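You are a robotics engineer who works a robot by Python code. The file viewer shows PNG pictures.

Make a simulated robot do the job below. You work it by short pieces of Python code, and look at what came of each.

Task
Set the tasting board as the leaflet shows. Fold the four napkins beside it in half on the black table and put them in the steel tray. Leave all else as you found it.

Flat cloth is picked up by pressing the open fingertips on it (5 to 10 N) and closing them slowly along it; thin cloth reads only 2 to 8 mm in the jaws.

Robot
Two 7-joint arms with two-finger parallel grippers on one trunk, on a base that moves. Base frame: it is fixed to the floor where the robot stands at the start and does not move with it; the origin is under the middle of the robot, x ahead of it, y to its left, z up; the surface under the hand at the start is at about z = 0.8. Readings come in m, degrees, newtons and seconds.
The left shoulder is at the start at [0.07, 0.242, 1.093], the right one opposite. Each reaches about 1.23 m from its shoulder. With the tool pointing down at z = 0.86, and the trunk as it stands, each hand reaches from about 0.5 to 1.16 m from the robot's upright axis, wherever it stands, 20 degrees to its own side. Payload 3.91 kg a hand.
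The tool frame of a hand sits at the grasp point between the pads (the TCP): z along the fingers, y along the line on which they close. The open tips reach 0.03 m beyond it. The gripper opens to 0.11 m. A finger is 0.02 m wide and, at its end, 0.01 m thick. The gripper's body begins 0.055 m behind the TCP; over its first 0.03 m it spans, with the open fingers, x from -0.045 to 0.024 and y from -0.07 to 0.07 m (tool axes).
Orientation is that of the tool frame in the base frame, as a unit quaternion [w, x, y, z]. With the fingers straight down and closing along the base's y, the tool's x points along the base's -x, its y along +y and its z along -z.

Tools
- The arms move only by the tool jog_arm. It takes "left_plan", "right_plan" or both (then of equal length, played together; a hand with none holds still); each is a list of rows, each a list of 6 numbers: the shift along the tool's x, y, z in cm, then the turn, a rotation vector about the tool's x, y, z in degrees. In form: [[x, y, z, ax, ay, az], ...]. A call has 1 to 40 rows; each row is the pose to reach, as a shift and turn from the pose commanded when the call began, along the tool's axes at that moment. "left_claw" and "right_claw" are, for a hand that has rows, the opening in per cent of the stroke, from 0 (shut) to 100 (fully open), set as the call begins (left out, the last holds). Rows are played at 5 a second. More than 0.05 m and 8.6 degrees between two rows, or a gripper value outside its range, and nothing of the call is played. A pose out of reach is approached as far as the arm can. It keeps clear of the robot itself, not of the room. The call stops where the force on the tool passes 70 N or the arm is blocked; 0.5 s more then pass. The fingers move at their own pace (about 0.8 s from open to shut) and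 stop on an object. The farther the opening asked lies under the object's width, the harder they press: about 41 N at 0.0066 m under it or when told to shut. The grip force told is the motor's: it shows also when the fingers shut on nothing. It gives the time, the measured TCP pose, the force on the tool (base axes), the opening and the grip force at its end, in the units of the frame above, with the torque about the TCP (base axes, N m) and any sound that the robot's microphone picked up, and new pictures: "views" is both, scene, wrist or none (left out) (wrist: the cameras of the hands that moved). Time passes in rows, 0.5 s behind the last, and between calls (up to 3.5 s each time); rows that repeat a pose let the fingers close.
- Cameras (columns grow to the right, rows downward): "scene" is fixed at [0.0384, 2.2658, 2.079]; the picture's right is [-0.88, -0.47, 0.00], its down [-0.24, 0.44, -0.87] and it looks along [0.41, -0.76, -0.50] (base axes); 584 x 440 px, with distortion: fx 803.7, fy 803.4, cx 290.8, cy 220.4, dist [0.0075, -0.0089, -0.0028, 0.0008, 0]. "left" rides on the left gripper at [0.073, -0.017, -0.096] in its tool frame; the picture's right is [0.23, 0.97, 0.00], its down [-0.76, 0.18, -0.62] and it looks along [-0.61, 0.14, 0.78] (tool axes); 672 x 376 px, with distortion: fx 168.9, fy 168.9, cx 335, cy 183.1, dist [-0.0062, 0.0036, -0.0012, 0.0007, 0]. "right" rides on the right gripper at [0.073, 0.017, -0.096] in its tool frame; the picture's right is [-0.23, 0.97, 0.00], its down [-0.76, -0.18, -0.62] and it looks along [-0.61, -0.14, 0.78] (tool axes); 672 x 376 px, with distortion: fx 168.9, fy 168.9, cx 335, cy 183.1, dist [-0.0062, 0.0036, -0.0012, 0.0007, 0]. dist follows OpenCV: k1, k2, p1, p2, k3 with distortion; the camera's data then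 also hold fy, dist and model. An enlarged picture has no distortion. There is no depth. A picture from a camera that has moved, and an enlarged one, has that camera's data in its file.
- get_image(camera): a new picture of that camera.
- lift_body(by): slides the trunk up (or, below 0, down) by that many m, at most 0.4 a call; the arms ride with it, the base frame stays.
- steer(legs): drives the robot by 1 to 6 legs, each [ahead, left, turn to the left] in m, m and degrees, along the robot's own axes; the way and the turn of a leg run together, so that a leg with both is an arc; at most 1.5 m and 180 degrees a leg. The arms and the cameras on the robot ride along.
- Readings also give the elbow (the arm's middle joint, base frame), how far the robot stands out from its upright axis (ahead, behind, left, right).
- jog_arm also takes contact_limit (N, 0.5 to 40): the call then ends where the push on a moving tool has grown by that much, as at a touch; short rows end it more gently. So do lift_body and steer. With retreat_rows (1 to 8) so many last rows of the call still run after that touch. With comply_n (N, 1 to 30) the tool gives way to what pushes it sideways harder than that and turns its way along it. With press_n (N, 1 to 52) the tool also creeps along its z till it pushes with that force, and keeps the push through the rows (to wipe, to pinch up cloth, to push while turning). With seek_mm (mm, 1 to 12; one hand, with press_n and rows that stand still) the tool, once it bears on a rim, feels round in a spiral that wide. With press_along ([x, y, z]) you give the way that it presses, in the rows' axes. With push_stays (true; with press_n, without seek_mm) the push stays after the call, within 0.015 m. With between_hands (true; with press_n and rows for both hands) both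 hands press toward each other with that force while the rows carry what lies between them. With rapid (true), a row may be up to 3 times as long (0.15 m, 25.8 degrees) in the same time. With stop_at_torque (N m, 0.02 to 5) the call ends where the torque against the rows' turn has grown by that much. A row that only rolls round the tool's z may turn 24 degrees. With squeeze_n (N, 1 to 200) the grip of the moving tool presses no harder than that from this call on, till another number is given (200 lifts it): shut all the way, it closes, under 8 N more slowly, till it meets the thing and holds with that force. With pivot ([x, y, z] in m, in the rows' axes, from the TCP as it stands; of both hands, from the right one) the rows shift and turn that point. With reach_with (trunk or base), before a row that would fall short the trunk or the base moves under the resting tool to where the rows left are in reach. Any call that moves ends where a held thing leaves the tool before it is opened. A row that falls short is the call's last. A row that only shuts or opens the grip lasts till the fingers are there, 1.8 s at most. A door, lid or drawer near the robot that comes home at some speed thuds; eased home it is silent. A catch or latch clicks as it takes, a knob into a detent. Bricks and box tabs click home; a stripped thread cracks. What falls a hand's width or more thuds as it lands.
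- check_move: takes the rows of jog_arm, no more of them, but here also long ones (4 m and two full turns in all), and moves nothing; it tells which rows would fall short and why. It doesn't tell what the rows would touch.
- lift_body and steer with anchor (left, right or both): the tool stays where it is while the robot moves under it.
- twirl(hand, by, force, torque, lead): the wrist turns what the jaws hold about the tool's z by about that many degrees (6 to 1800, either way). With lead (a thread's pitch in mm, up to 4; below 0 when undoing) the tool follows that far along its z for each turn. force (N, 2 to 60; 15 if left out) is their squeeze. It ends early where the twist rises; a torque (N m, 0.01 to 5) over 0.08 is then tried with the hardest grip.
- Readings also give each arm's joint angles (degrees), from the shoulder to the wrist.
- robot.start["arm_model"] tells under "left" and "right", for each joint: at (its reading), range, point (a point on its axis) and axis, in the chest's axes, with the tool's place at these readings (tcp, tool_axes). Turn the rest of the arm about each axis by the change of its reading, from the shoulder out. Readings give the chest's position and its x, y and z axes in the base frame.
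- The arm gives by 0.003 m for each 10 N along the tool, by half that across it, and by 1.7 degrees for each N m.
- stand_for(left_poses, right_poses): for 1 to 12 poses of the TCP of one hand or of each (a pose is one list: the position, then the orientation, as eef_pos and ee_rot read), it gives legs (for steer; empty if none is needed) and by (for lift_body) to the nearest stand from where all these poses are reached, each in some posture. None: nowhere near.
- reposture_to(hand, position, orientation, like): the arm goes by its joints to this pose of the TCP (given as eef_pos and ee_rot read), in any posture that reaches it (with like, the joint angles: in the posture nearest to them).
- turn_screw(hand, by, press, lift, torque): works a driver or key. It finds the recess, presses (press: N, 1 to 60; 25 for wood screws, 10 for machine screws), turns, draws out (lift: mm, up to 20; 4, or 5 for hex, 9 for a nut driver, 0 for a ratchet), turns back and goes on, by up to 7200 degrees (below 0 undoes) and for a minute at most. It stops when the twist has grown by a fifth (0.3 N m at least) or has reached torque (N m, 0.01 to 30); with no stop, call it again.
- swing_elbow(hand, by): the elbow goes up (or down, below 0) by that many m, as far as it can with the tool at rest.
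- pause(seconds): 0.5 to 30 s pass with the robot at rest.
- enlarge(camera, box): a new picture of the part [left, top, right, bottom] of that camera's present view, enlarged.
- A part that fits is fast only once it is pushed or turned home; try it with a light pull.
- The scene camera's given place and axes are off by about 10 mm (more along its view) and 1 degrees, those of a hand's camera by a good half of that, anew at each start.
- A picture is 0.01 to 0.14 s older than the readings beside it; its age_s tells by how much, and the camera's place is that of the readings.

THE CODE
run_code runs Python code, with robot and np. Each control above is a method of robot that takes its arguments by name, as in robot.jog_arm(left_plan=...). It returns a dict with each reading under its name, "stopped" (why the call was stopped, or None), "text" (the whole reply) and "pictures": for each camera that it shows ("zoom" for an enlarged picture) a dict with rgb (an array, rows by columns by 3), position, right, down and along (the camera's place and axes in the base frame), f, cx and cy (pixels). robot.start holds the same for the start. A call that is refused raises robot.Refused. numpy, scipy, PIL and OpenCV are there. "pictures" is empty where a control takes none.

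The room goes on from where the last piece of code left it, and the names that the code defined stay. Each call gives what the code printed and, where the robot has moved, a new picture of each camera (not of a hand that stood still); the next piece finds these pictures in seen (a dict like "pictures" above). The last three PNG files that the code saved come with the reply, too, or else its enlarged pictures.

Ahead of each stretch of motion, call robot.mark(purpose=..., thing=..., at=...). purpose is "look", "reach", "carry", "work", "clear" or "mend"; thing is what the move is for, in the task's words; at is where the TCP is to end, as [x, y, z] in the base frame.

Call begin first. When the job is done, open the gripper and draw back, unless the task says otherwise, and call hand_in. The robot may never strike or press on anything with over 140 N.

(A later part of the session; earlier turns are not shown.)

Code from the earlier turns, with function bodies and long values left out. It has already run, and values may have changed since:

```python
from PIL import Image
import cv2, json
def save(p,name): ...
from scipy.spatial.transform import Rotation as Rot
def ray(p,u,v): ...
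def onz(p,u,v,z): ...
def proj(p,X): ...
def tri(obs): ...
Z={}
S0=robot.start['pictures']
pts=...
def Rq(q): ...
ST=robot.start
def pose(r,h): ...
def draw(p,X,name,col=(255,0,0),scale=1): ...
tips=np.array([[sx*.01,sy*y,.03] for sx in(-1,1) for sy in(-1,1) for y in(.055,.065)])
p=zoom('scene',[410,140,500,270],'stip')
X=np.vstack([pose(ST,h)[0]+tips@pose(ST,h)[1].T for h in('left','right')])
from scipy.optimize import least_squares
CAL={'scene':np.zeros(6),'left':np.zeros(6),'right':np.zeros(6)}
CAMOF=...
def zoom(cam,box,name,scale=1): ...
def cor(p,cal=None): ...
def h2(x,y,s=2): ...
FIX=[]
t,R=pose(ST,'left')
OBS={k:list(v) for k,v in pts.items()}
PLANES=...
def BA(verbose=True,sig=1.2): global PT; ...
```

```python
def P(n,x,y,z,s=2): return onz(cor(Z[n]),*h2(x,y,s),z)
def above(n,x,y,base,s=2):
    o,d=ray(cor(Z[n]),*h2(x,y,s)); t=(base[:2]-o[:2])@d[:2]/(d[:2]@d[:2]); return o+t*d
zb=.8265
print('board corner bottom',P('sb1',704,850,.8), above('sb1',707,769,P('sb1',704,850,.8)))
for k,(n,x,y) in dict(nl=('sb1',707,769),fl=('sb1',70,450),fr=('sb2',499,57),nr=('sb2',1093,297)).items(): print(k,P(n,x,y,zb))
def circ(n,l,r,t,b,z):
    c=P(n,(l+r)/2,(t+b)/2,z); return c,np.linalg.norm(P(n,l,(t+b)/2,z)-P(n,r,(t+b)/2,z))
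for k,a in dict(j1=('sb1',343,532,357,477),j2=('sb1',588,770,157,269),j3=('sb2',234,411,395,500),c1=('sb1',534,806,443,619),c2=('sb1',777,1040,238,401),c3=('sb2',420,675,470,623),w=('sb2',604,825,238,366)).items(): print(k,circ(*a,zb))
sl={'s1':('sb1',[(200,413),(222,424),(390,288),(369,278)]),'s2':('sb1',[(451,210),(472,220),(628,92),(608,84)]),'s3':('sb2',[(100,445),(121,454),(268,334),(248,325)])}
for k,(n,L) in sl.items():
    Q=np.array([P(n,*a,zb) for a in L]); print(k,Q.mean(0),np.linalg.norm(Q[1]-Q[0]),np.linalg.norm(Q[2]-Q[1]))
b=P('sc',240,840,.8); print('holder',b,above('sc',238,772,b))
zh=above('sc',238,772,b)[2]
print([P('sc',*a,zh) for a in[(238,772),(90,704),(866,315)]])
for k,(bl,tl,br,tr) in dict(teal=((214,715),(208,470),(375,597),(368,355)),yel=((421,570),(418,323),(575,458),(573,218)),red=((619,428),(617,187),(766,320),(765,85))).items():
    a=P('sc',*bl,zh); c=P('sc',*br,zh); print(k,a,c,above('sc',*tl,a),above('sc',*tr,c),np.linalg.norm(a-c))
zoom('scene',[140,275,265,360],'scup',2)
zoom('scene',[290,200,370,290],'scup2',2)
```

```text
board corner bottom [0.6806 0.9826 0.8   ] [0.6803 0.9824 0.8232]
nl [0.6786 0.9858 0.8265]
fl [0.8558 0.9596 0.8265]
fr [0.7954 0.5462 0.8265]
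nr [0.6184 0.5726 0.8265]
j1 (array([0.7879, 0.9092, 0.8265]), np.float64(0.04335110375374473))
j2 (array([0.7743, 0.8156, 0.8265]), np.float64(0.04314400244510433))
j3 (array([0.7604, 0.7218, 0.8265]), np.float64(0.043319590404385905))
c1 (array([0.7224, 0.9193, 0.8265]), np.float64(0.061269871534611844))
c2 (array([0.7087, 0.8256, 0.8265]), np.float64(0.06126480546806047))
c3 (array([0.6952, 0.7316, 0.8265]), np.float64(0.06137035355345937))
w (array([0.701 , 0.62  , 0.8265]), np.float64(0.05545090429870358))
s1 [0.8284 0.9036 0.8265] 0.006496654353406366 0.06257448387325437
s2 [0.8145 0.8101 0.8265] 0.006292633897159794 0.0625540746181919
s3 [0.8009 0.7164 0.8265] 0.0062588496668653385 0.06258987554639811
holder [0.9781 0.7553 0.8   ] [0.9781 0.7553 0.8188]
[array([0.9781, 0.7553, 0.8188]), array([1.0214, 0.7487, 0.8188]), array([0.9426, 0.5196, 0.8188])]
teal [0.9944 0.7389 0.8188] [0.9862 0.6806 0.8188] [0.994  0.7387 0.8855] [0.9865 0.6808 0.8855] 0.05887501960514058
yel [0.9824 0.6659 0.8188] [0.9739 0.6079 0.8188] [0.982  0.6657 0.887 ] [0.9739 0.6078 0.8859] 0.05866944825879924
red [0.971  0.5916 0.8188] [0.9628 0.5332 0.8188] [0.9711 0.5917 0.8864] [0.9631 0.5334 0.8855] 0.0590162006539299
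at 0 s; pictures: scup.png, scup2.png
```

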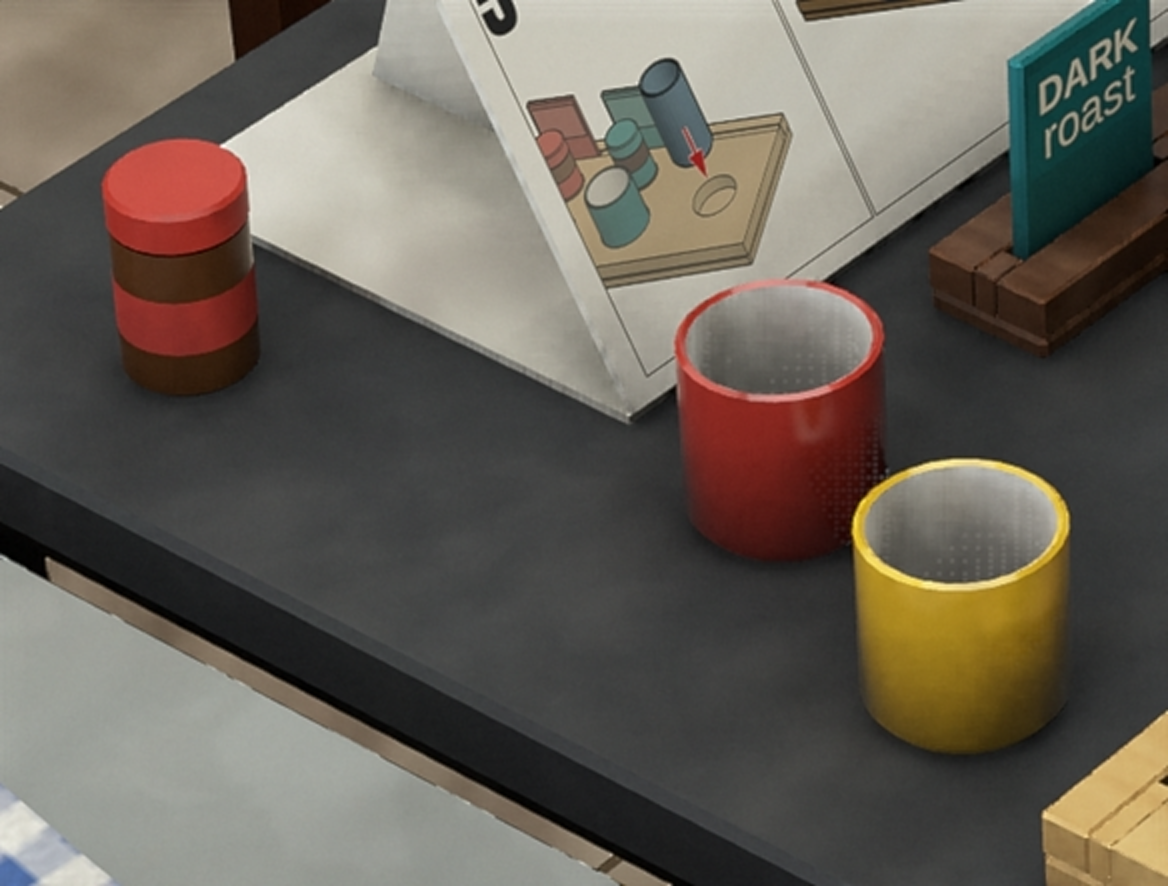

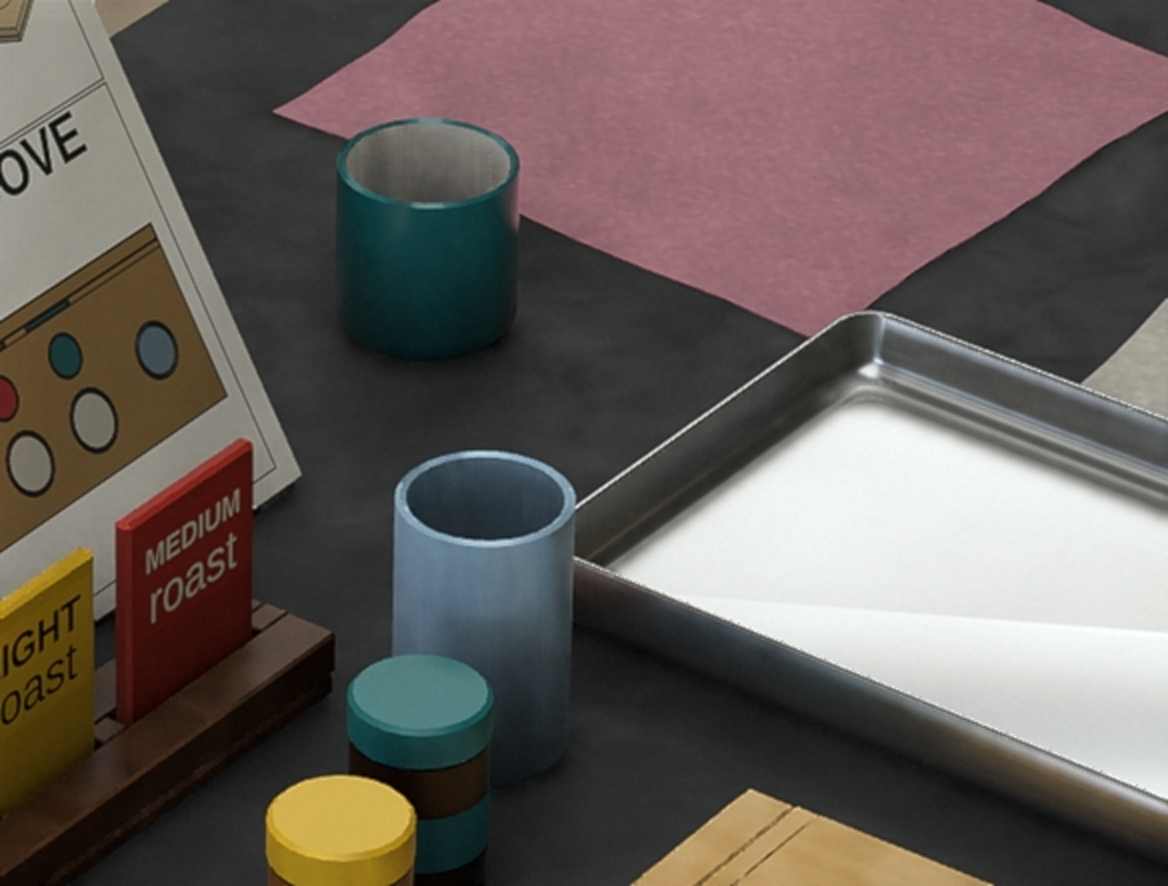

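```python
th=np.linspace(0,2*np.pi,360)
def ring(c,r,z): return np.stack([c[0]+r*np.cos(th),c[1]+r*np.sin(th),z+0*th],1)
def fitcyl(n,l,r,t,b,bot,z0=.8,dr=0,s=2):
    p=cor(Z[n]); g=P(n,(l+r)/2,(t+b)/2,.86,s)
    def f(x):
        T=(proj(p,ring(x,x[2],z0+x[3]))+.5)*s-.5; B=(proj(p,ring(x,x[2]-dr,z0))+.5)*s-.5
        return [T[:,0].min()-l,T[:,0].max()-r,T[:,1].min()-t,T[:,1].max()-b,B[:,1].max()-bot]
    o=least_squares(f,[g[0],g[1],.02,.06],x_scale=.01); return o.x,np.round(o.fun,1)
CY={}
for k,a in dict(rjar=('scup',102,247,139,222,395),rcup=('scup',675,886,279,402,560),ycup=('scup',852,1071,458,591,754),tcup=('scup2',336,520,117,209,359),glass=('sc',938,1158,94,212,503),tjar=('sc',880,1058,341,443,655),yjar=('sc',783,965,488,591,809)).items():
    x,e=fitcyl(*a,dr=.001); CY[k]=x; print(k,x,e)
a=P('scup',632,422,.8); b=P('scup2',302,478,.8); print('leaflet bottom',a,b, 'rear',P('scup',222,148,.802))
u=(a-b)/np.linalg.norm(a-b); print(u, np.degrees(np.arctan2(u[1],u[0])))
# top corners lie in the planes through the bottom corners normal to u
S=dict(S0['scene']); S['cam']='scene'; Z['S0']=S
for (x,y),q in(((159.5,212.5),a),((261.5,158),b)):
    o,d=ray(cor(S),x,y); print('top',o+d*((q-o)@u)/(d@u))
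print('table',[onz(cor(S),*a,.8) for a in[(118,308),(310,411),(364,152)]])
print('tray',P('s0',193,253,.825,1),P('s0',415,338,.825,1),P('s0',332,414,.825,1))
print('pink',[P('s0',*a,.8,1) for a in[(25,197),(141,131),(294,189)]],'orange',[P('s0',*a,.8,1) for a in[(158,119),(247,54),(402,100),(318,168)]])
```

```text
rjar [1.1955 0.8732 0.0205 0.0611] [-0.3  0.3  0.5 -0.5  0. ]
rcup [1.0069 0.8484 0.0291 0.0547] [ 0.2 -0.2 -0.3  0.3 -0. ]
ycup [0.9183 0.8965 0.0292 0.0553] [ 0.  -0.  -0.1  0.1 -0. ]
tcup [1.018  0.3143 0.0291 0.0554] [-0.4  0.4  0.7 -0.7 -0. ]
glass [0.8919 0.5244 0.0261 0.0828] [-0.4  0.4  0.8 -0.8 -0. ]
tjar [0.8766 0.5942 0.0208 0.0602] [-0.9  0.9  1.7 -1.6  0. ]
yjar [0.8673 0.659  0.0206 0.0606] [-0.1  0.1  0.3 -0.3 -0. ]
leaflet bottom [1.0657 0.8394 0.8   ] [1.0058 0.4211 0.8   ] rear [1.2495 0.7856 0.802 ]
[0.1418 0.9899 0.    ] 81.84825967158572
top [1.2129 0.8183 1.0639]
top [1.152  0.4002 1.0607]
table [array([1.2964, 0.928 , 0.8   ]), array([0.6582, 1.032 , 0.8   ]), array([ 1.1245, -0.3054,  0.8   ])]
tray [0.8775 0.2837 0.825 ] [0.6015 0.3327 0.825 ] [0.6263 0.5048 0.825 ]
pink [array([1.1235, 0.22  , 0.8   ]), array([1.0765, 0.0003, 0.8   ]), array([0.851 , 0.0492, 0.8   ])] orange [array([ 1.072 , -0.0399,  0.8   ]), array([ 1.0491, -0.2706,  0.8   ]), array([ 0.8194, -0.2385,  0.8   ]), array([ 0.8455, -0.014 ,  0.8   ])]
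at 0 s; pictures: none, as the robot has not moved
```

```python
YAW=np.radians(-8.3)
A=np.array([np.cos(YAW),np.sin(YAW),0]); L_=np.array([-np.sin(YAW),np.cos(YAW),0]); UP=np.array([0,0,1.])
def W(a,l,z): return a*A+l*L_+z*UP
def T(X): X=np.array(X); return np.stack([X@A,X@L_,X@UP],-1)
R0=np.array([[-1,0,0],[0,1,0],[0,0,-1.]])
def ori(yaw=0,tilt=0,roll=0):
    # yaw about up from the table's ahead; tilt>0: fingers point forward (hand leans back to the camera side)
    return Rot.from_euler('z',np.degrees(YAW)+yaw,degrees=True).as_matrix()@Rot.from_euler('y',-tilt,degrees=True).as_matrix()@Rot.from_euler('x',roll,degrees=True).as_matrix()@R0
def quat(R): q=Rot.from_matrix(R).as_quat(); return [q[3],q[0],q[1],q[2]]
for k,x in CY.items(): print(k,T([x[0],x[1],.8+x[3]]))
zoom('left',[440,170,672,376],'lside',2)
im=S0['scene']['rgb'].astype(np.uint8).copy(); im=cv2.resize(im,None,fx=2,fy=2)
for l,col in((.8,(255,0,0)),(.95,(0,255,0)),(1.05,(0,128,255))):
    ch=[W(.03+x,l+y,z) for x,y,z in[(.07,.242,1.093),(.103,.783,1.126),(.53,.54,1.24),(.533,.543,1.02)]]
    uv=proj(cor(S),ch)*2
    for i in range(3): cv2.line(im,tuple(uv[i].astype(int).tolist()),tuple(uv[i+1].astype(int).tolist()),col,3)
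Image.fromarray(im).save('a.png')
poses=[list(W(*p))+quat(R) for p,R in[((1.057,1.036,.865),ori(-50,25)),((.962,.457,.86),ori()),((.583,1.013,.87),ori()),((.69,1.013,.9),ori(90)),((.88,.696,.89),ori(90)),((.604,.714,.9),ori())]]
print(robot.stand_for(right_poses=[[float(a) for a in p] for p in poses]))
```

```text
rjar [1.0569 1.0366 0.8611]
rcup [0.8739 0.9848 0.8547]
ycup [0.7793 1.0197 0.8553]
tcup [0.962  0.4579 0.8554]
glass [0.8068 0.6477 0.8828]
tjar [0.7816 0.7145 0.8602]
yjar [0.7631 0.7773 0.8606]
{'stopped': None, 'text': 'legs: [[0.375, 0.525, 0.0]]\nby: 0.0', 'legs': [[0.375, 0.525, 0.0]], 'by': 0.0, 'pictures': {}}
at 0 s; pictures: scene, lside.png, a.png
```

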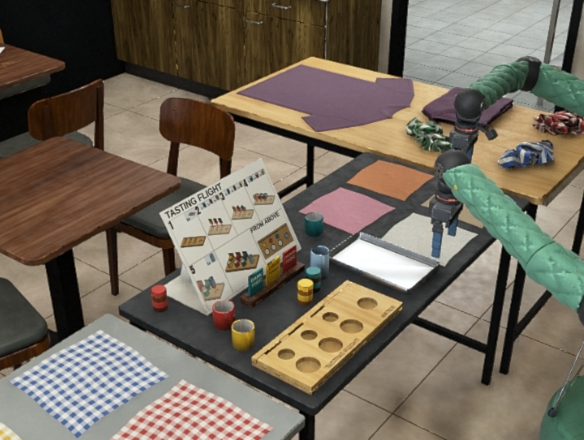

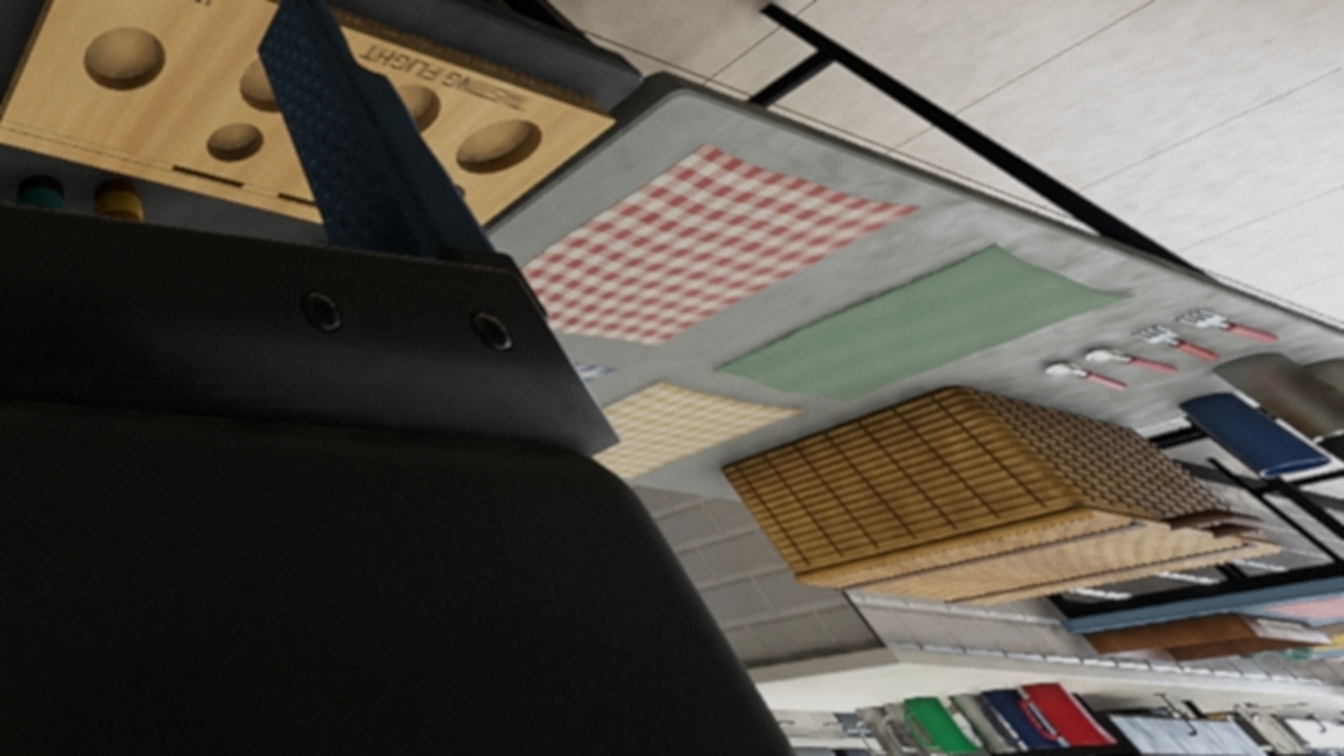

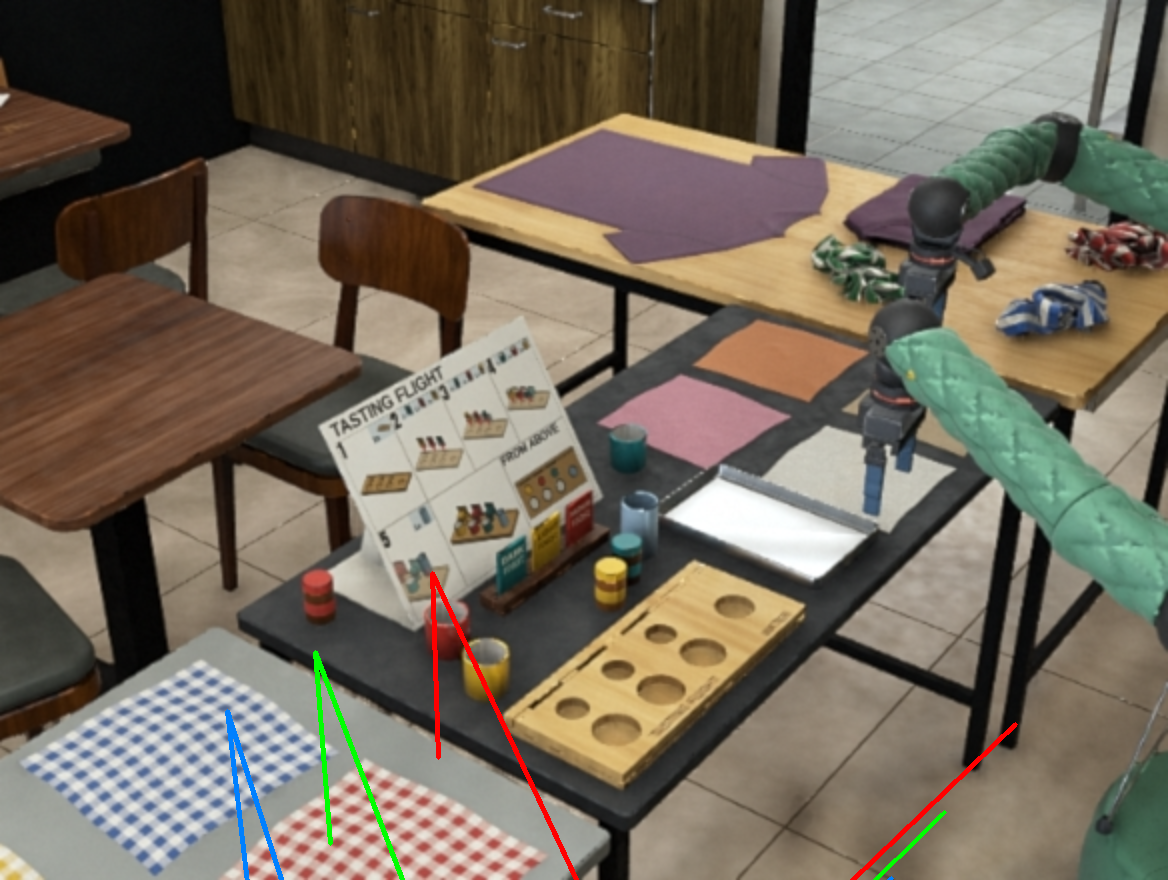

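```python
def brief(r,hs=('right',)):
    print('stopped',r['stopped'],'| t',r.get('clock'))
    for h in hs:
        print(h,'T',T(r[h+'_eef_pos']),'F',T(r[h+'_wrist_force']).round(1),'tq',np.round(r[h+'_torque'],2),'w',r[h+'_grip_width'],'gf',r[h+'_gripper_force'],'q',r[h+'_joint angles'],'elb',T(r[h+'_elbow']).round(2))
    for line in r['text'].split('\n'):
        if 'sound' in line or 'heard' in line or 'click' in line or 'thud' in line: print(line)
robot.mark(purpose='reach',thing='tasting board',at=[float(v) for v in W(.665,1.045,1.03)])
r=robot.steer(legs=[[.0975,.9576,-8.4]]); ST=r; print(r['text'])
```

```text
clock: 6.9
left_eef_pos: [0.7765, 1.412, 1.0459]
left_ee_rot: [-0.001, 0.074, 0.997, 0.0]
left_wrist_force: [0.2, -0.1, -0.3]
left_torque: [0.01, 0.02, 0.0]
left_grip_width: 0.11
left_gripper_force: 0.1
left_joint angles: [8.1, 92.2, 8.7, 123.1, 100.8, -102.7, 34.3]
left_elbow: [0.386, 1.712, 1.125]
right_eef_pos: [0.8104, 0.9427, 1.0333]
right_ee_rot: [-0.002, 0.074, 0.997, -0.002]
right_wrist_force: [-0.3, -0.1, 0.1]
right_torque: [0.02, -0.04, 0.01]
right_grip_width: 0.11
right_gripper_force: 0.1
right_joint angles: [98.1, 22.4, -83.9, 110.0, 100.0, -95.9, 88.6]
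right_elbow: [0.68, 0.458, 1.17]
trunk travel left (down, up): [-0.538, 0.402]
robot x, y, heading: [0.1691, 0.9539, -8.3]
stands out: [0.7, 0.27, 0.87, 0.48]
chest position: [0.178, 0.9561, 1.0927]
chest axes: [[0.989, -0.148, -0.0077], [0.148, 0.989, -0.0041], [0.0082, 0.0029, 1.0]]
at 7 s; pictures: scene, right, left
```

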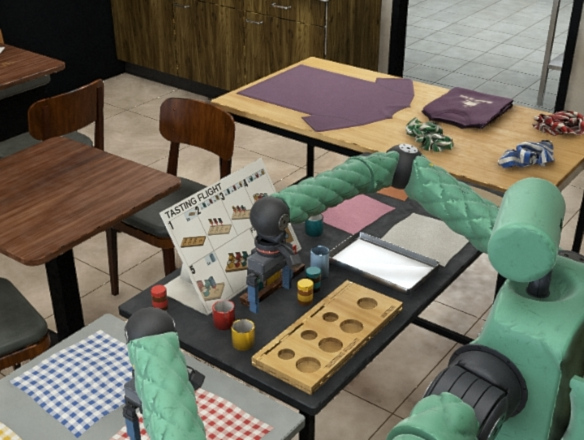

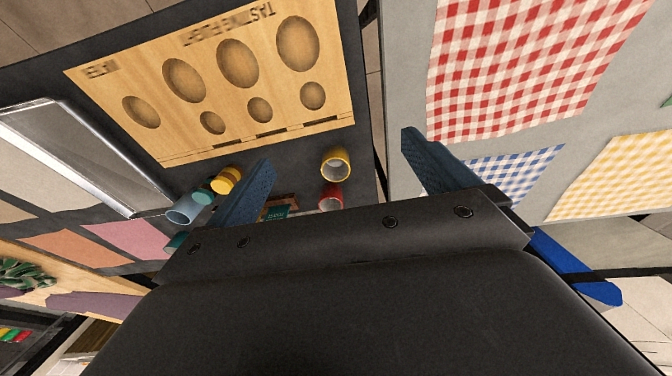

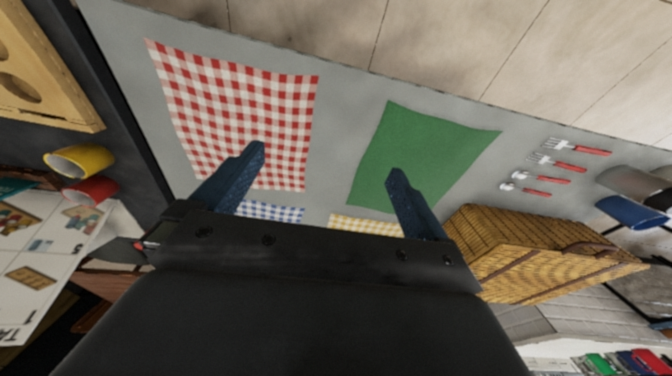

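```python
zoom('right',[150,80,370,200],'r2',2)
zoom('right',[50,0,370,180],'r3',2)
zoom('scene',[225,255,315,325],'s2',2)
```

```text
at 7 s; pictures: r2.png, r3.png, s2.png
```

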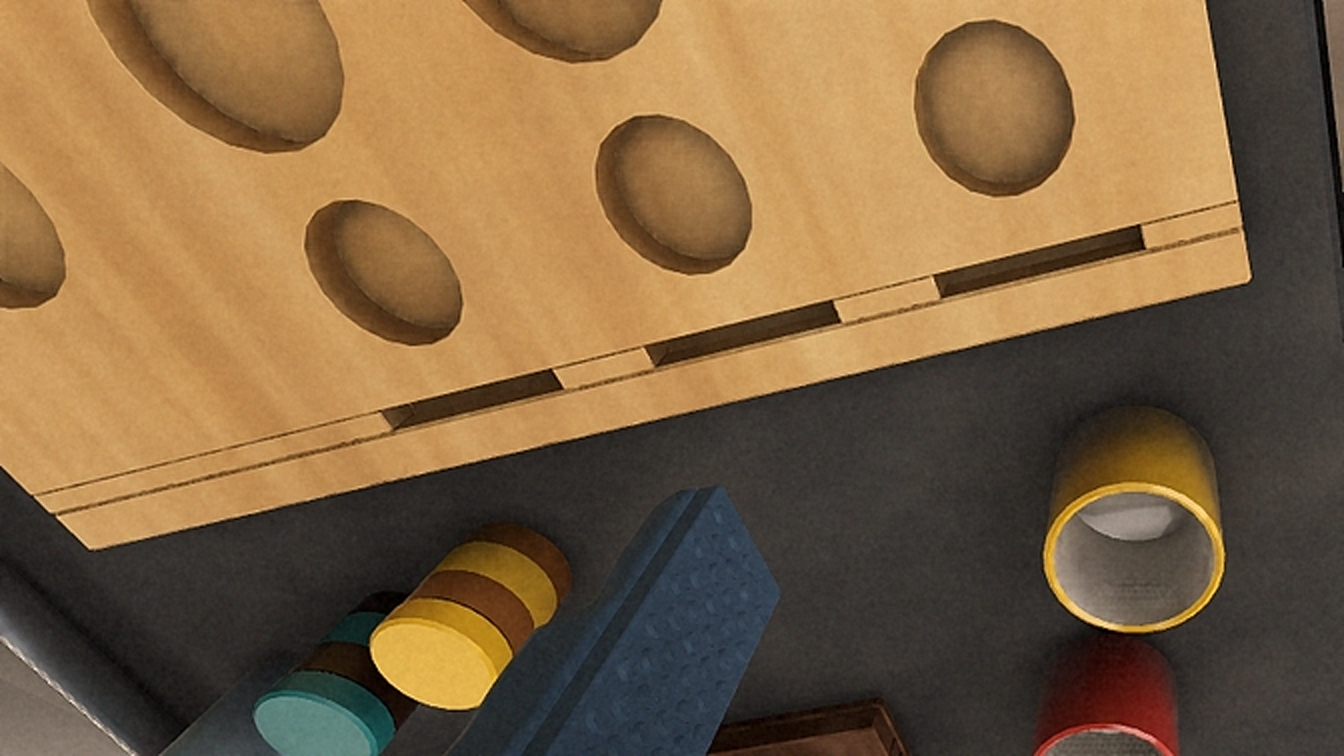

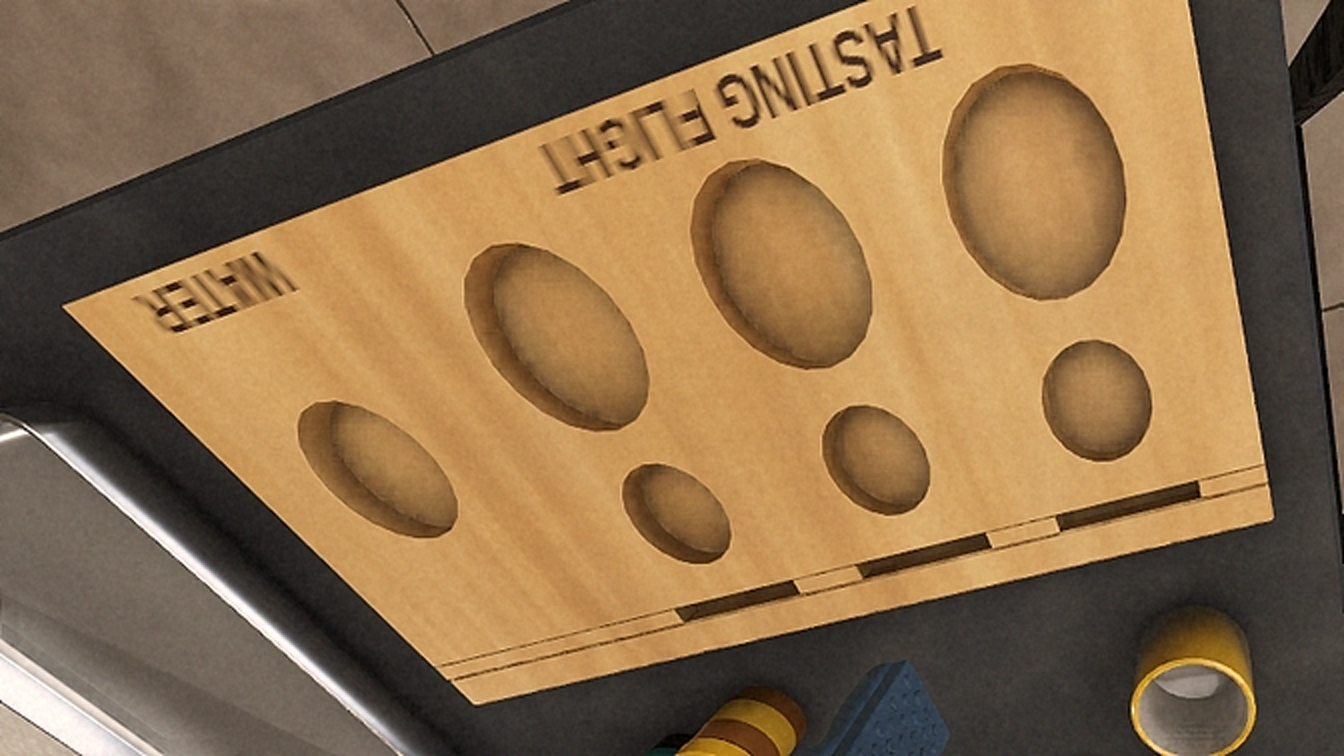

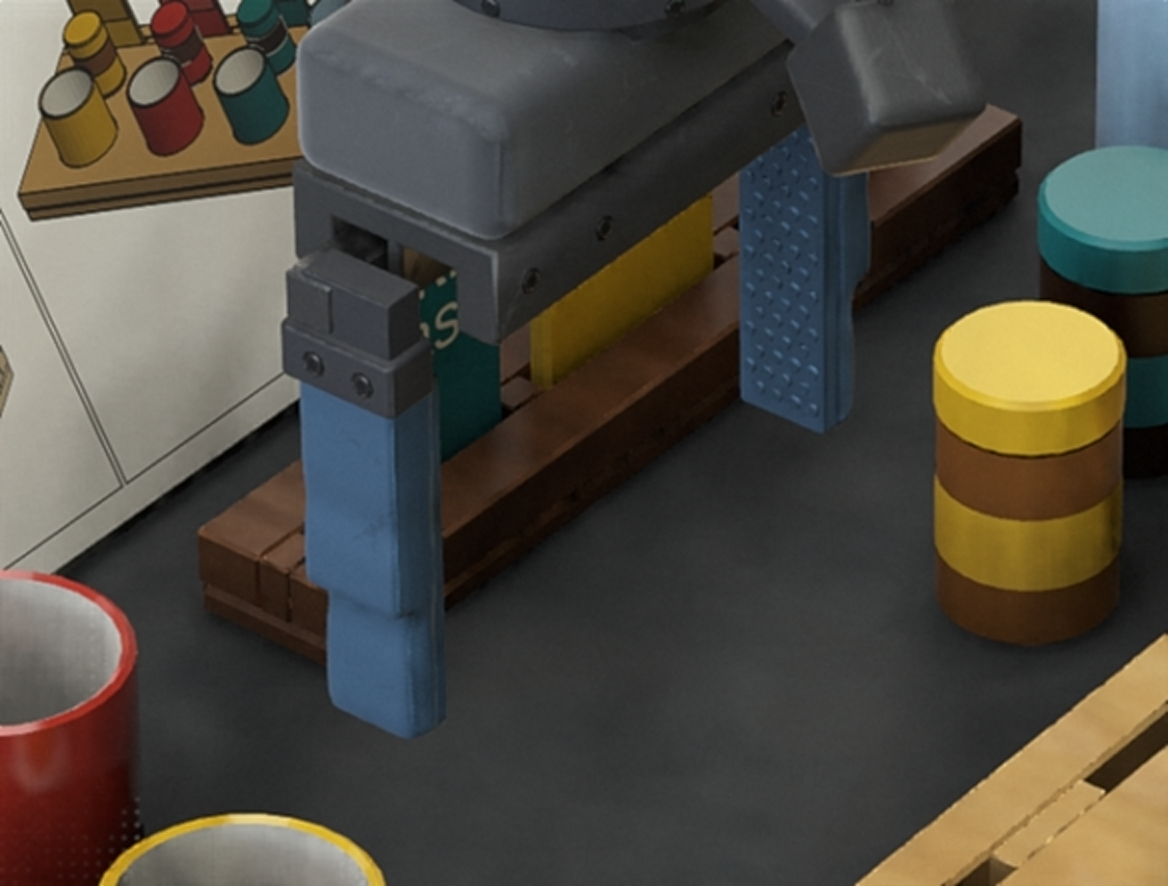

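```python
def add(k,n,x,y,s=2,plane=None,sig=None):
    o=(n,*h2(x,y,s))+((sig,) if sig else ())
    OBS.setdefault(k,[]).append(o)
    if plane and k not in PLANES[plane]: PLANES[plane].append(k)
t,R=pose(ST,'right')
FIX.append(('s2',t+R@np.array([-.01,-.055,.03]),*h2(741,400),2.))
FIX.append(('s2',t+R@np.array([.01,-.055,.03]),*h2(824,434),2.))
FIX.append(('s2',t+R@np.array([.01,.055,.03]),*h2(445,720),2.))
FIX.append(('r2',t+R@np.array([.01,-.055,.03]),*h2(722,486),1.5))
FIX.append(('r2',t+R@np.array([-.01,-.055,.03]),*h2(781,592),1.5))
for k,(ns,a,b) in {'s1 nl':('sb1',(222,424),(1141,224)),'s1 nr':('sb1',(390,288),(932,275)),'s2 nl':('sb1',(472,220),(833,300)),'s2 nr':('sb1',(628,92),(644,346)),'s3 nl':('sb2',(121,454),(552,369)),'s3 nr':('sb2',(268,334),(380,411)),'board far-left top':('sb1',(70,450),(1251,281))}.items():
    add(k,ns,*a,plane='board'); add(k,'r2',*b)
add('board far-right top','r2',91,550); add('board far-right top','sb2',499,57)
add('board near-right top','r3',62,305); add('board near-right top','sb2',1093,297)
add('board near-left top','sb1',707,769)
add('yjar top','r2',434,662); add('yjar top','sc',874,539)
add('ycup top','r2',1134,556); add('ycup top','scup',961.5,524.5)
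BA()
for k,a in dict(j1=('r2',914,1075,19,197),j2=('r2',595,752,114,275),j3=('r2',304,464,199,346),c1=('r3',942,1127,64,301),c2=('r3',691,873,158,370),c3=('r3',464,650,242,432),w=('r3',297,458,400,539)).items():
    n,l,r_,t_,b=a; p=cor(Z[n]); zb=PT['s1 nl'][2]
    def f(x):
        Q=(proj(p,ring(x,x[2],zb))+.5)*2-.5; return [Q[:,0].min()-l,Q[:,0].max()-r_,Q[:,1].min()-t_,Q[:,1].max()-b]
    g=P(n,(l+r_)/2,(t_+b)/2,zb); o=least_squares(f,[g[0],g[1],.025],x_scale=.01); print(k,T([o.x[0],o.x[1],zb]),2*o.x[2])
for k,a in dict(j1=('sb1',343,532,357,477),j2=('sb1',588,770,157,269),j3=('sb2',234,411,395,500),c1=('sb1',534,806,443,619),c2=('sb1',777,1040,238,401),c3=('sb2',420,675,470,623),w=('sb2',604,825,238,366)).items(): print(k,T(circ(*a,zb)[0]))
for k in PT:
    if k[0] in 'sb': print(k,T(PT[k]))
```

```text
scene [ 0.38 -0.43 -0.13] [ 5.6 -3.5  2.2] sd [0.11 0.12 0.11] [4.4 3.9 4.1]
left [0.3  0.3  0.45] [ 4.2 -3.6 -4.5] sd [0.16 0.09 0.09] [0.4 0.7 0.6]
right [-0.27 -0.49 -0.01] [2.5 3.5 2.7] sd [0.22 0.08 0.09] [0.3 0.7 0.5]
{'table': np.float64(0.7988), 'board': np.float64(0.8256)} [0.001  0.0007]
white near-right [0.5631 0.0821 0.7989]
white near-left [0.5921 0.3069 0.7986]
white far-right [0.7912 0.0479 0.7991]
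tan far-left [ 0.7888 -0.0144  0.7986]
tan near-left [0.5633 0.0388 0.7989]
pink near-right [0.8536 0.0462 0.7987]
orange near-left [ 0.8474 -0.016   0.7989]
orange far-left [ 1.0754 -0.0443  0.7988]
board far-right top [0.7965 0.5466 0.8256]
board near-right top [0.6192 0.5729 0.8253]
board near-left top [0.6794 0.9874 0.8255]
tan near-right [ 0.5131 -0.1829  0.7989]
water hole [0.7011 0.6209 0.8256]
jar3 hole [0.7609 0.7234 0.8256]
s1 nl [0.831  0.9369 0.8258]
s1 nr [0.8218 0.8744 0.8256]
s2 nl [0.8172 0.8429 0.8257]
s2 nr [0.8081 0.7807 0.8257]
s3 nl [0.8036 0.7488 0.8257]
s3 nr [0.7944 0.6866 0.8256]
board far-left top [0.8576 0.9611 0.8256]
yjar top [0.8641 0.6686 0.8668]
ycup top [0.9177 0.9007 0.8567]
big [('fix', 'lefttip', array([ 0.7, -2.9])), ('fix', 's2', array([ 3.3, -2.1]))] rms 1.0494348701018448
j1 [0.6496 1.0157 0.8258] 0.04315963081416669
j2 [0.6495 0.9206 0.8258] 0.04305276163981943
j3 [0.6494 0.8257 0.8258] 0.043426005982935945
c1 [0.5839 1.0157 0.8258] 0.06094852469838391
c2 [0.5836 0.9211 0.8258] 0.0609799645080705
c3 [0.5835 0.8263 0.8258] 0.0611345359635974
w [0.6052 0.716  0.8258] 0.0551215329966762
j1 [0.6492 1.0151 0.8258]
j2 [0.6492 0.9202 0.8258]
j3 [0.6491 0.8251 0.8258]
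c1 [0.5827 1.0157 0.8258]
c2 [0.5827 0.9207 0.8258]
c3 [0.5829 0.8255 0.8258]
w [0.6048 0.7155 0.8258]
board far-right top [0.7093 0.6559 0.8256]
board near-right top [0.53   0.6562 0.8253]
board near-left top [0.5298 1.0751 0.8255]
s1 nl [0.6871 1.0471 0.8258]
s1 nr [0.6869 0.9839 0.8256]
s2 nl [0.687  0.9521 0.8257]
s2 nr [0.687  0.8892 0.8257]
s3 nl [0.6871 0.8569 0.8257]
s3 nr [0.6869 0.7941 0.8256]
board far-left top [0.7099 1.0748 0.8256]
at 7 s; pictures: none, as the robot has not moved
```

```python
def overlay(n,curves,s=2,name=None,crop=None):
    p=cor(Z[n]); im=cv2.resize(p['rgb'].astype(np.uint8),None,fx=s,fy=s,interpolation=cv2.INTER_CUBIC)
    cols=[(255,0,0),(0,255,0),(0,160,255),(255,0,255),(255,255,255)]
    for i,C in enumerate(curves):
        for c in (C if isinstance(C,list) else [C]):
            uv=((proj(p,c)+.5)*s-.5); cv2.polylines(im,[np.round(uv*16).astype(np.int32)],False,cols[i%5],1,cv2.LINE_AA,4)
    if crop: im=im[crop[1]:crop[3],crop[0]:crop[2]]
    Image.fromarray(im).save((name or n)+'.png')
zoom('right',[160,140,360,240],'r4',2)
for z0 in(.8,.803):
  for k,a in dict(rjar=('scup',102,247,139,222,395),rcup=('scup',675,886,279,402,560),ycup=('scup',852,1071,458,591,754),tcup=('scup2',336,520,117,209,359),glass=('sc',938,1158,94,212,503),tjar=('sc',880,1058,341,443,655),yjar=('sc',783,965,488,591,809)).items():
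    x,e=fitcyl(*a,dr=.001,z0=z0); CY[k]=np.array([*x[:3],z0+x[3]]); print(k,T([x[0],x[1],z0+x[3]]),x[2])
overlay('r4',[[ring(x,x[2],x[3]),ring(x,x[2],.803)] for x in CY.values()])
```

```text
rjar [1.0586 1.039  0.8612] 0.02059209948477846
rcup [0.8749 0.9872 0.8548] 0.029230981619126954
ycup [0.78   1.0221 0.8555] 0.029325926791087094
tcup [0.9633 0.4588 0.8555] 0.02920407768141083
glass [0.8076 0.6491 0.883 ] 0.026189985447825255
tjar [0.7823 0.7162 0.8604] 0.02087307964569416
yjar [0.7637 0.7791 0.8608] 0.02065274855664434
rjar [1.0555 1.0419 0.8641] 0.020543845353327147
rcup [0.8721 0.9901 0.8577] 0.029162481905981207
ycup [0.7774 1.025  0.8584] 0.0292572023893739
tcup [0.9604 0.463  0.8584] 0.029135650053779764
glass [0.805  0.6528 0.8858] 0.026128616466923445
tjar [0.7798 0.7197 0.8632] 0.020824168477251825
yjar [0.7612 0.7825 0.8636] 0.020604352782483914
at 7 s; pictures: r4.png
```

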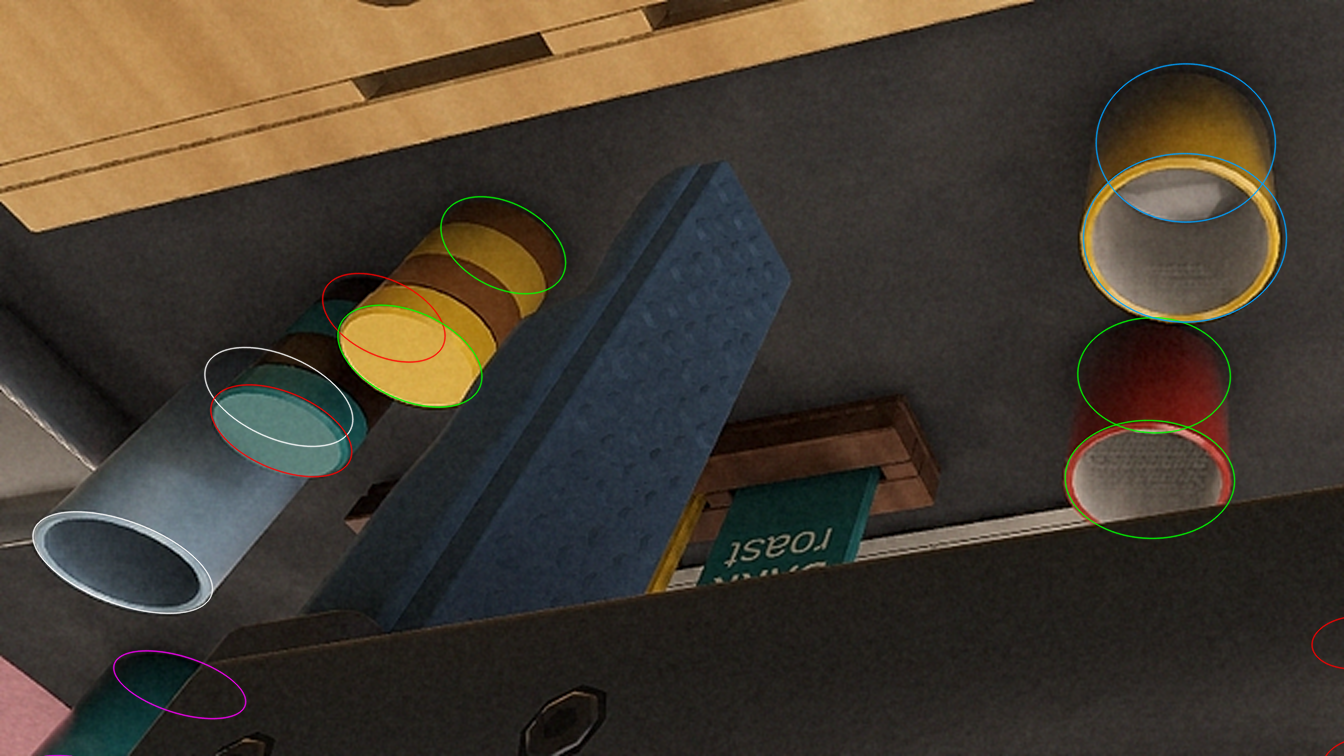

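```python
from scipy.spatial.transform import Slerp
ZT=.8015
for k,a in dict(rjar=('scup',102,247,139,222,395),rcup=('scup',675,886,279,402,560),ycup=('scup',852,1071,458,591,754),tcup=('scup2',336,520,117,209,359),glass=('sc',938,1158,94,212,503),tjar=('sc',880,1058,341,443,655),yjar=('sc',783,965,488,591,809)).items():
    x,e=fitcyl(*a,dr=.001,z0=ZT); CY[k]=np.array([*x[:3],ZT+x[3]])
def cur(h): return pose(ST,h)
def dense(h,wps,blend=.03):
    # wps: list of (table pos, R or None); returns dense positions and rotations with rounded corners
    t,R=cur(h); Ps=[t]; Rs=[R]
    for p,Rw in wps: Ps.append(W(*p)); Rs.append(Rs[-1] if Rw is None else Rw)
    n=len(Ps)-1; sl=Slerp(np.arange(n+1),Rot.from_matrix(np.array(Rs)))
    Q=np.array([np.r_[Ps[i],i] for i in range(n+1)]); out=[Q[0]]
    for i in range(1,n):
        l0=np.linalg.norm(Ps[i]-Ps[i-1])+1e-9; l1=np.linalg.norm(Ps[i+1]-Ps[i])+1e-9
        a=Q[i]+(Q[i-1]-Q[i])*min(.5,blend/l0); b=Q[i]+(Q[i+1]-Q[i])*min(.5,blend/l1)
        out+=list(np.linspace(out[-1],a,40)[1:])
        out+=[(1-s)**2*a+2*s*(1-s)*Q[i]+s*s*b for s in np.linspace(0,1,30)[1:]]
    out+=list(np.linspace(out[-1],Q[-1],60)[1:]); out=np.array(out)
    return out[:,:3],sl,np.clip(out[:,3],0,n)
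def cost(Pd,sl,u,v,w):
    Rd=sl(u); c=np.maximum(np.linalg.norm(np.diff(Pd,axis=0),axis=1)/v,np.degrees((Rd[:-1].inv()*Rd[1:]).magnitude())/w)+1e-9
    return np.r_[0,np.cumsum(c)]
def ease(n):
    s=np.minimum(1,np.minimum((np.arange(n)+1)/2.2,(n-np.arange(n))/2.6)); return np.cumsum(s)/s.sum(),s.sum()
def nrows(total):
    n=1
    while ease(n)[1]<total: n+=1
    return n
def torows(h,Ps,Rs):
    t,R=cur(h)
    return [[float(x) for x in np.r_[R.T@(p-t)*100,np.degrees(Rot.from_matrix(R.T@Rw).as_rotvec())].round(3)] for p,Rw in zip(Ps,Rs)]
def plan(h,wps,v=.042,w=8.,blend=.03,n=None):
    Pd,sl,u=dense(h,wps,blend); c=cost(Pd,sl,u,v,w)
    n=n or nrows(c[-1]); s=ease(n)[0]*c[-1]
    Ps=np.stack([np.interp(s,c,Pd[:,i]) for i in range(3)],1); Rs=sl(np.interp(s,c,u)).as_matrix()
    return torows(h,Ps,Rs)
def go(h,wps,claw=None,v=.042,w=8.,blend=.03,hold=0,check=True,n=None,**kw):
    global ST
    rows=plan(h,wps,v,w,blend,n); rows+=[rows[-1]]*hold
    if check and len(rows)>4:
        c=robot.check_move(**{h+'_plan':rows})
        if check=='only': print(len(rows),c['text']); return c
        global LASTCHK; LASTCHK=c
    a={h+'_plan':rows}
    if claw is not None: a[h+'_claw']=claw
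    ST=robot.jog_arm(**a,**kw); brief(ST,(h,))
    e=Rot.from_matrix(cur(h)[1]@([x for p,x in wps if x is not None] or [cur(h)[1]])[-1].T).as_rotvec()
    print('   rows',len(rows),'err mm',((T(cur(h)[0])-np.array(wps[-1][0]))*1000).round(1),'deg',np.degrees(T(e)).round(2))
    return ST
def mark(purpose,thing,p): robot.mark(purpose=purpose,thing=thing,at=[float(v) for v in W(*p)])
zh=ZT+.0188
CARD={}
for k,(bl,tl,br,tr) in dict(teal=((214,715),(208,470),(375,597),(368,355)),yel=((421,570),(418,323),(575,458),(573,218)),red=((619,428),(617,187),(766,320),(765,85))).items():
    a=P('sc',*bl,zh); c=P('sc',*br,zh); print(k,T(a),T(c),T(above('sc',*tl,a))); CARD[k]=T((a+c)/2)
c=go('right',[((.80,.92,1.0),ori(60)),((.879,.850,.935),ori(90))],check='only'); print({k:v for k,v in c.items() if k!='pictures'})
```

```text
teal [0.877  0.8783 0.8203] [0.8773 0.8193 0.8203] [0.8766 0.878  0.8872]
yel [0.8756 0.8043 0.8203] [0.8756 0.7455 0.8203] [0.8753 0.804  0.8887]
red [0.8751 0.729  0.8203] [0.8754 0.6699 0.8203] [0.8752 0.729  0.888 ]
13 every row is in reach
{'stopped': None, 'text': 'every row is in reach', 'every row is in reach': ''}
at 7 s; pictures: scene
```

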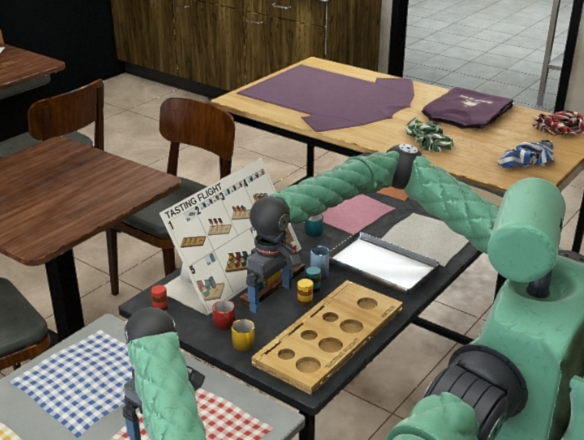

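```python
def go(h,wps,claw=None,v=.042,w=8.,blend=.03,hold=0,check=True,n=None,**kw):
    global ST
    rows=plan(h,wps,v,w,blend,n); rows+=[rows[-1]]*hold
    if check and len(rows)>4:
        c=robot.check_move(**{h+'_plan':rows})
        if check=='only': print(len(rows),c['text']); return c
        if 'every row is in reach' not in c['text']: raise RuntimeError(c['text'])
    a={h+'_plan':rows}
    if claw is not None: a[h+'_claw']=claw
    ST=robot.jog_arm(**a,**kw); brief(ST,(h,))
    e=Rot.from_matrix(cur(h)[1]@([x for p,x in wps if x is not None] or [cur(h)[1]])[-1].T).as_rotvec()
    print('   rows',len(rows),'err mm',((T(cur(h)[0])-np.array(wps[-1][0]))*1000).round(1),'deg',np.degrees(T(e)).round(2))
    return ST
def zat(cam,X,half,name,s=2):
    p=robot.get_image(camera=cam)['pictures'][cam]; p['cam']=cam
    u,v=proj(cor(p),X)[0]; H,Wd=p['rgb'].shape[:2]; hw=half; hh=half*H/Wd
    u=np.clip(u,hw,Wd-hw); v=np.clip(v,hh,H-hh)
    return zoom(cam,[u-hw,v-hh,u+hw,v+hh],name,s)
mark('reach','teal card',(.8797,.849,.89))
go('right',[((.8797,.849,.99),ori(85)),((.8797,.849,.93),ori(90))],claw=28,blend=.06)
zat('right',W(.88,.849,.88),70,'r5'); zat('scene',W(.88,.82,.88),49,'s5')
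```

```text
stopped None | t 10.8
right T [0.8795 0.8479 0.9313] F [0.4 0.1 0. ] tq [0.01 0.05 0.01] w 0.0306 gf 0.1 q [89.1, 34.2, -84.9, 91.2, 88.9, -94.2, -33.0] elb [0.57 0.45 1.09]
   rows 14 err mm [-0.2 -1.1  1.3] deg [-0.15 -0.17 -0.3 ]
at 11 s; pictures: scene, right, r5.png, s5.png
```

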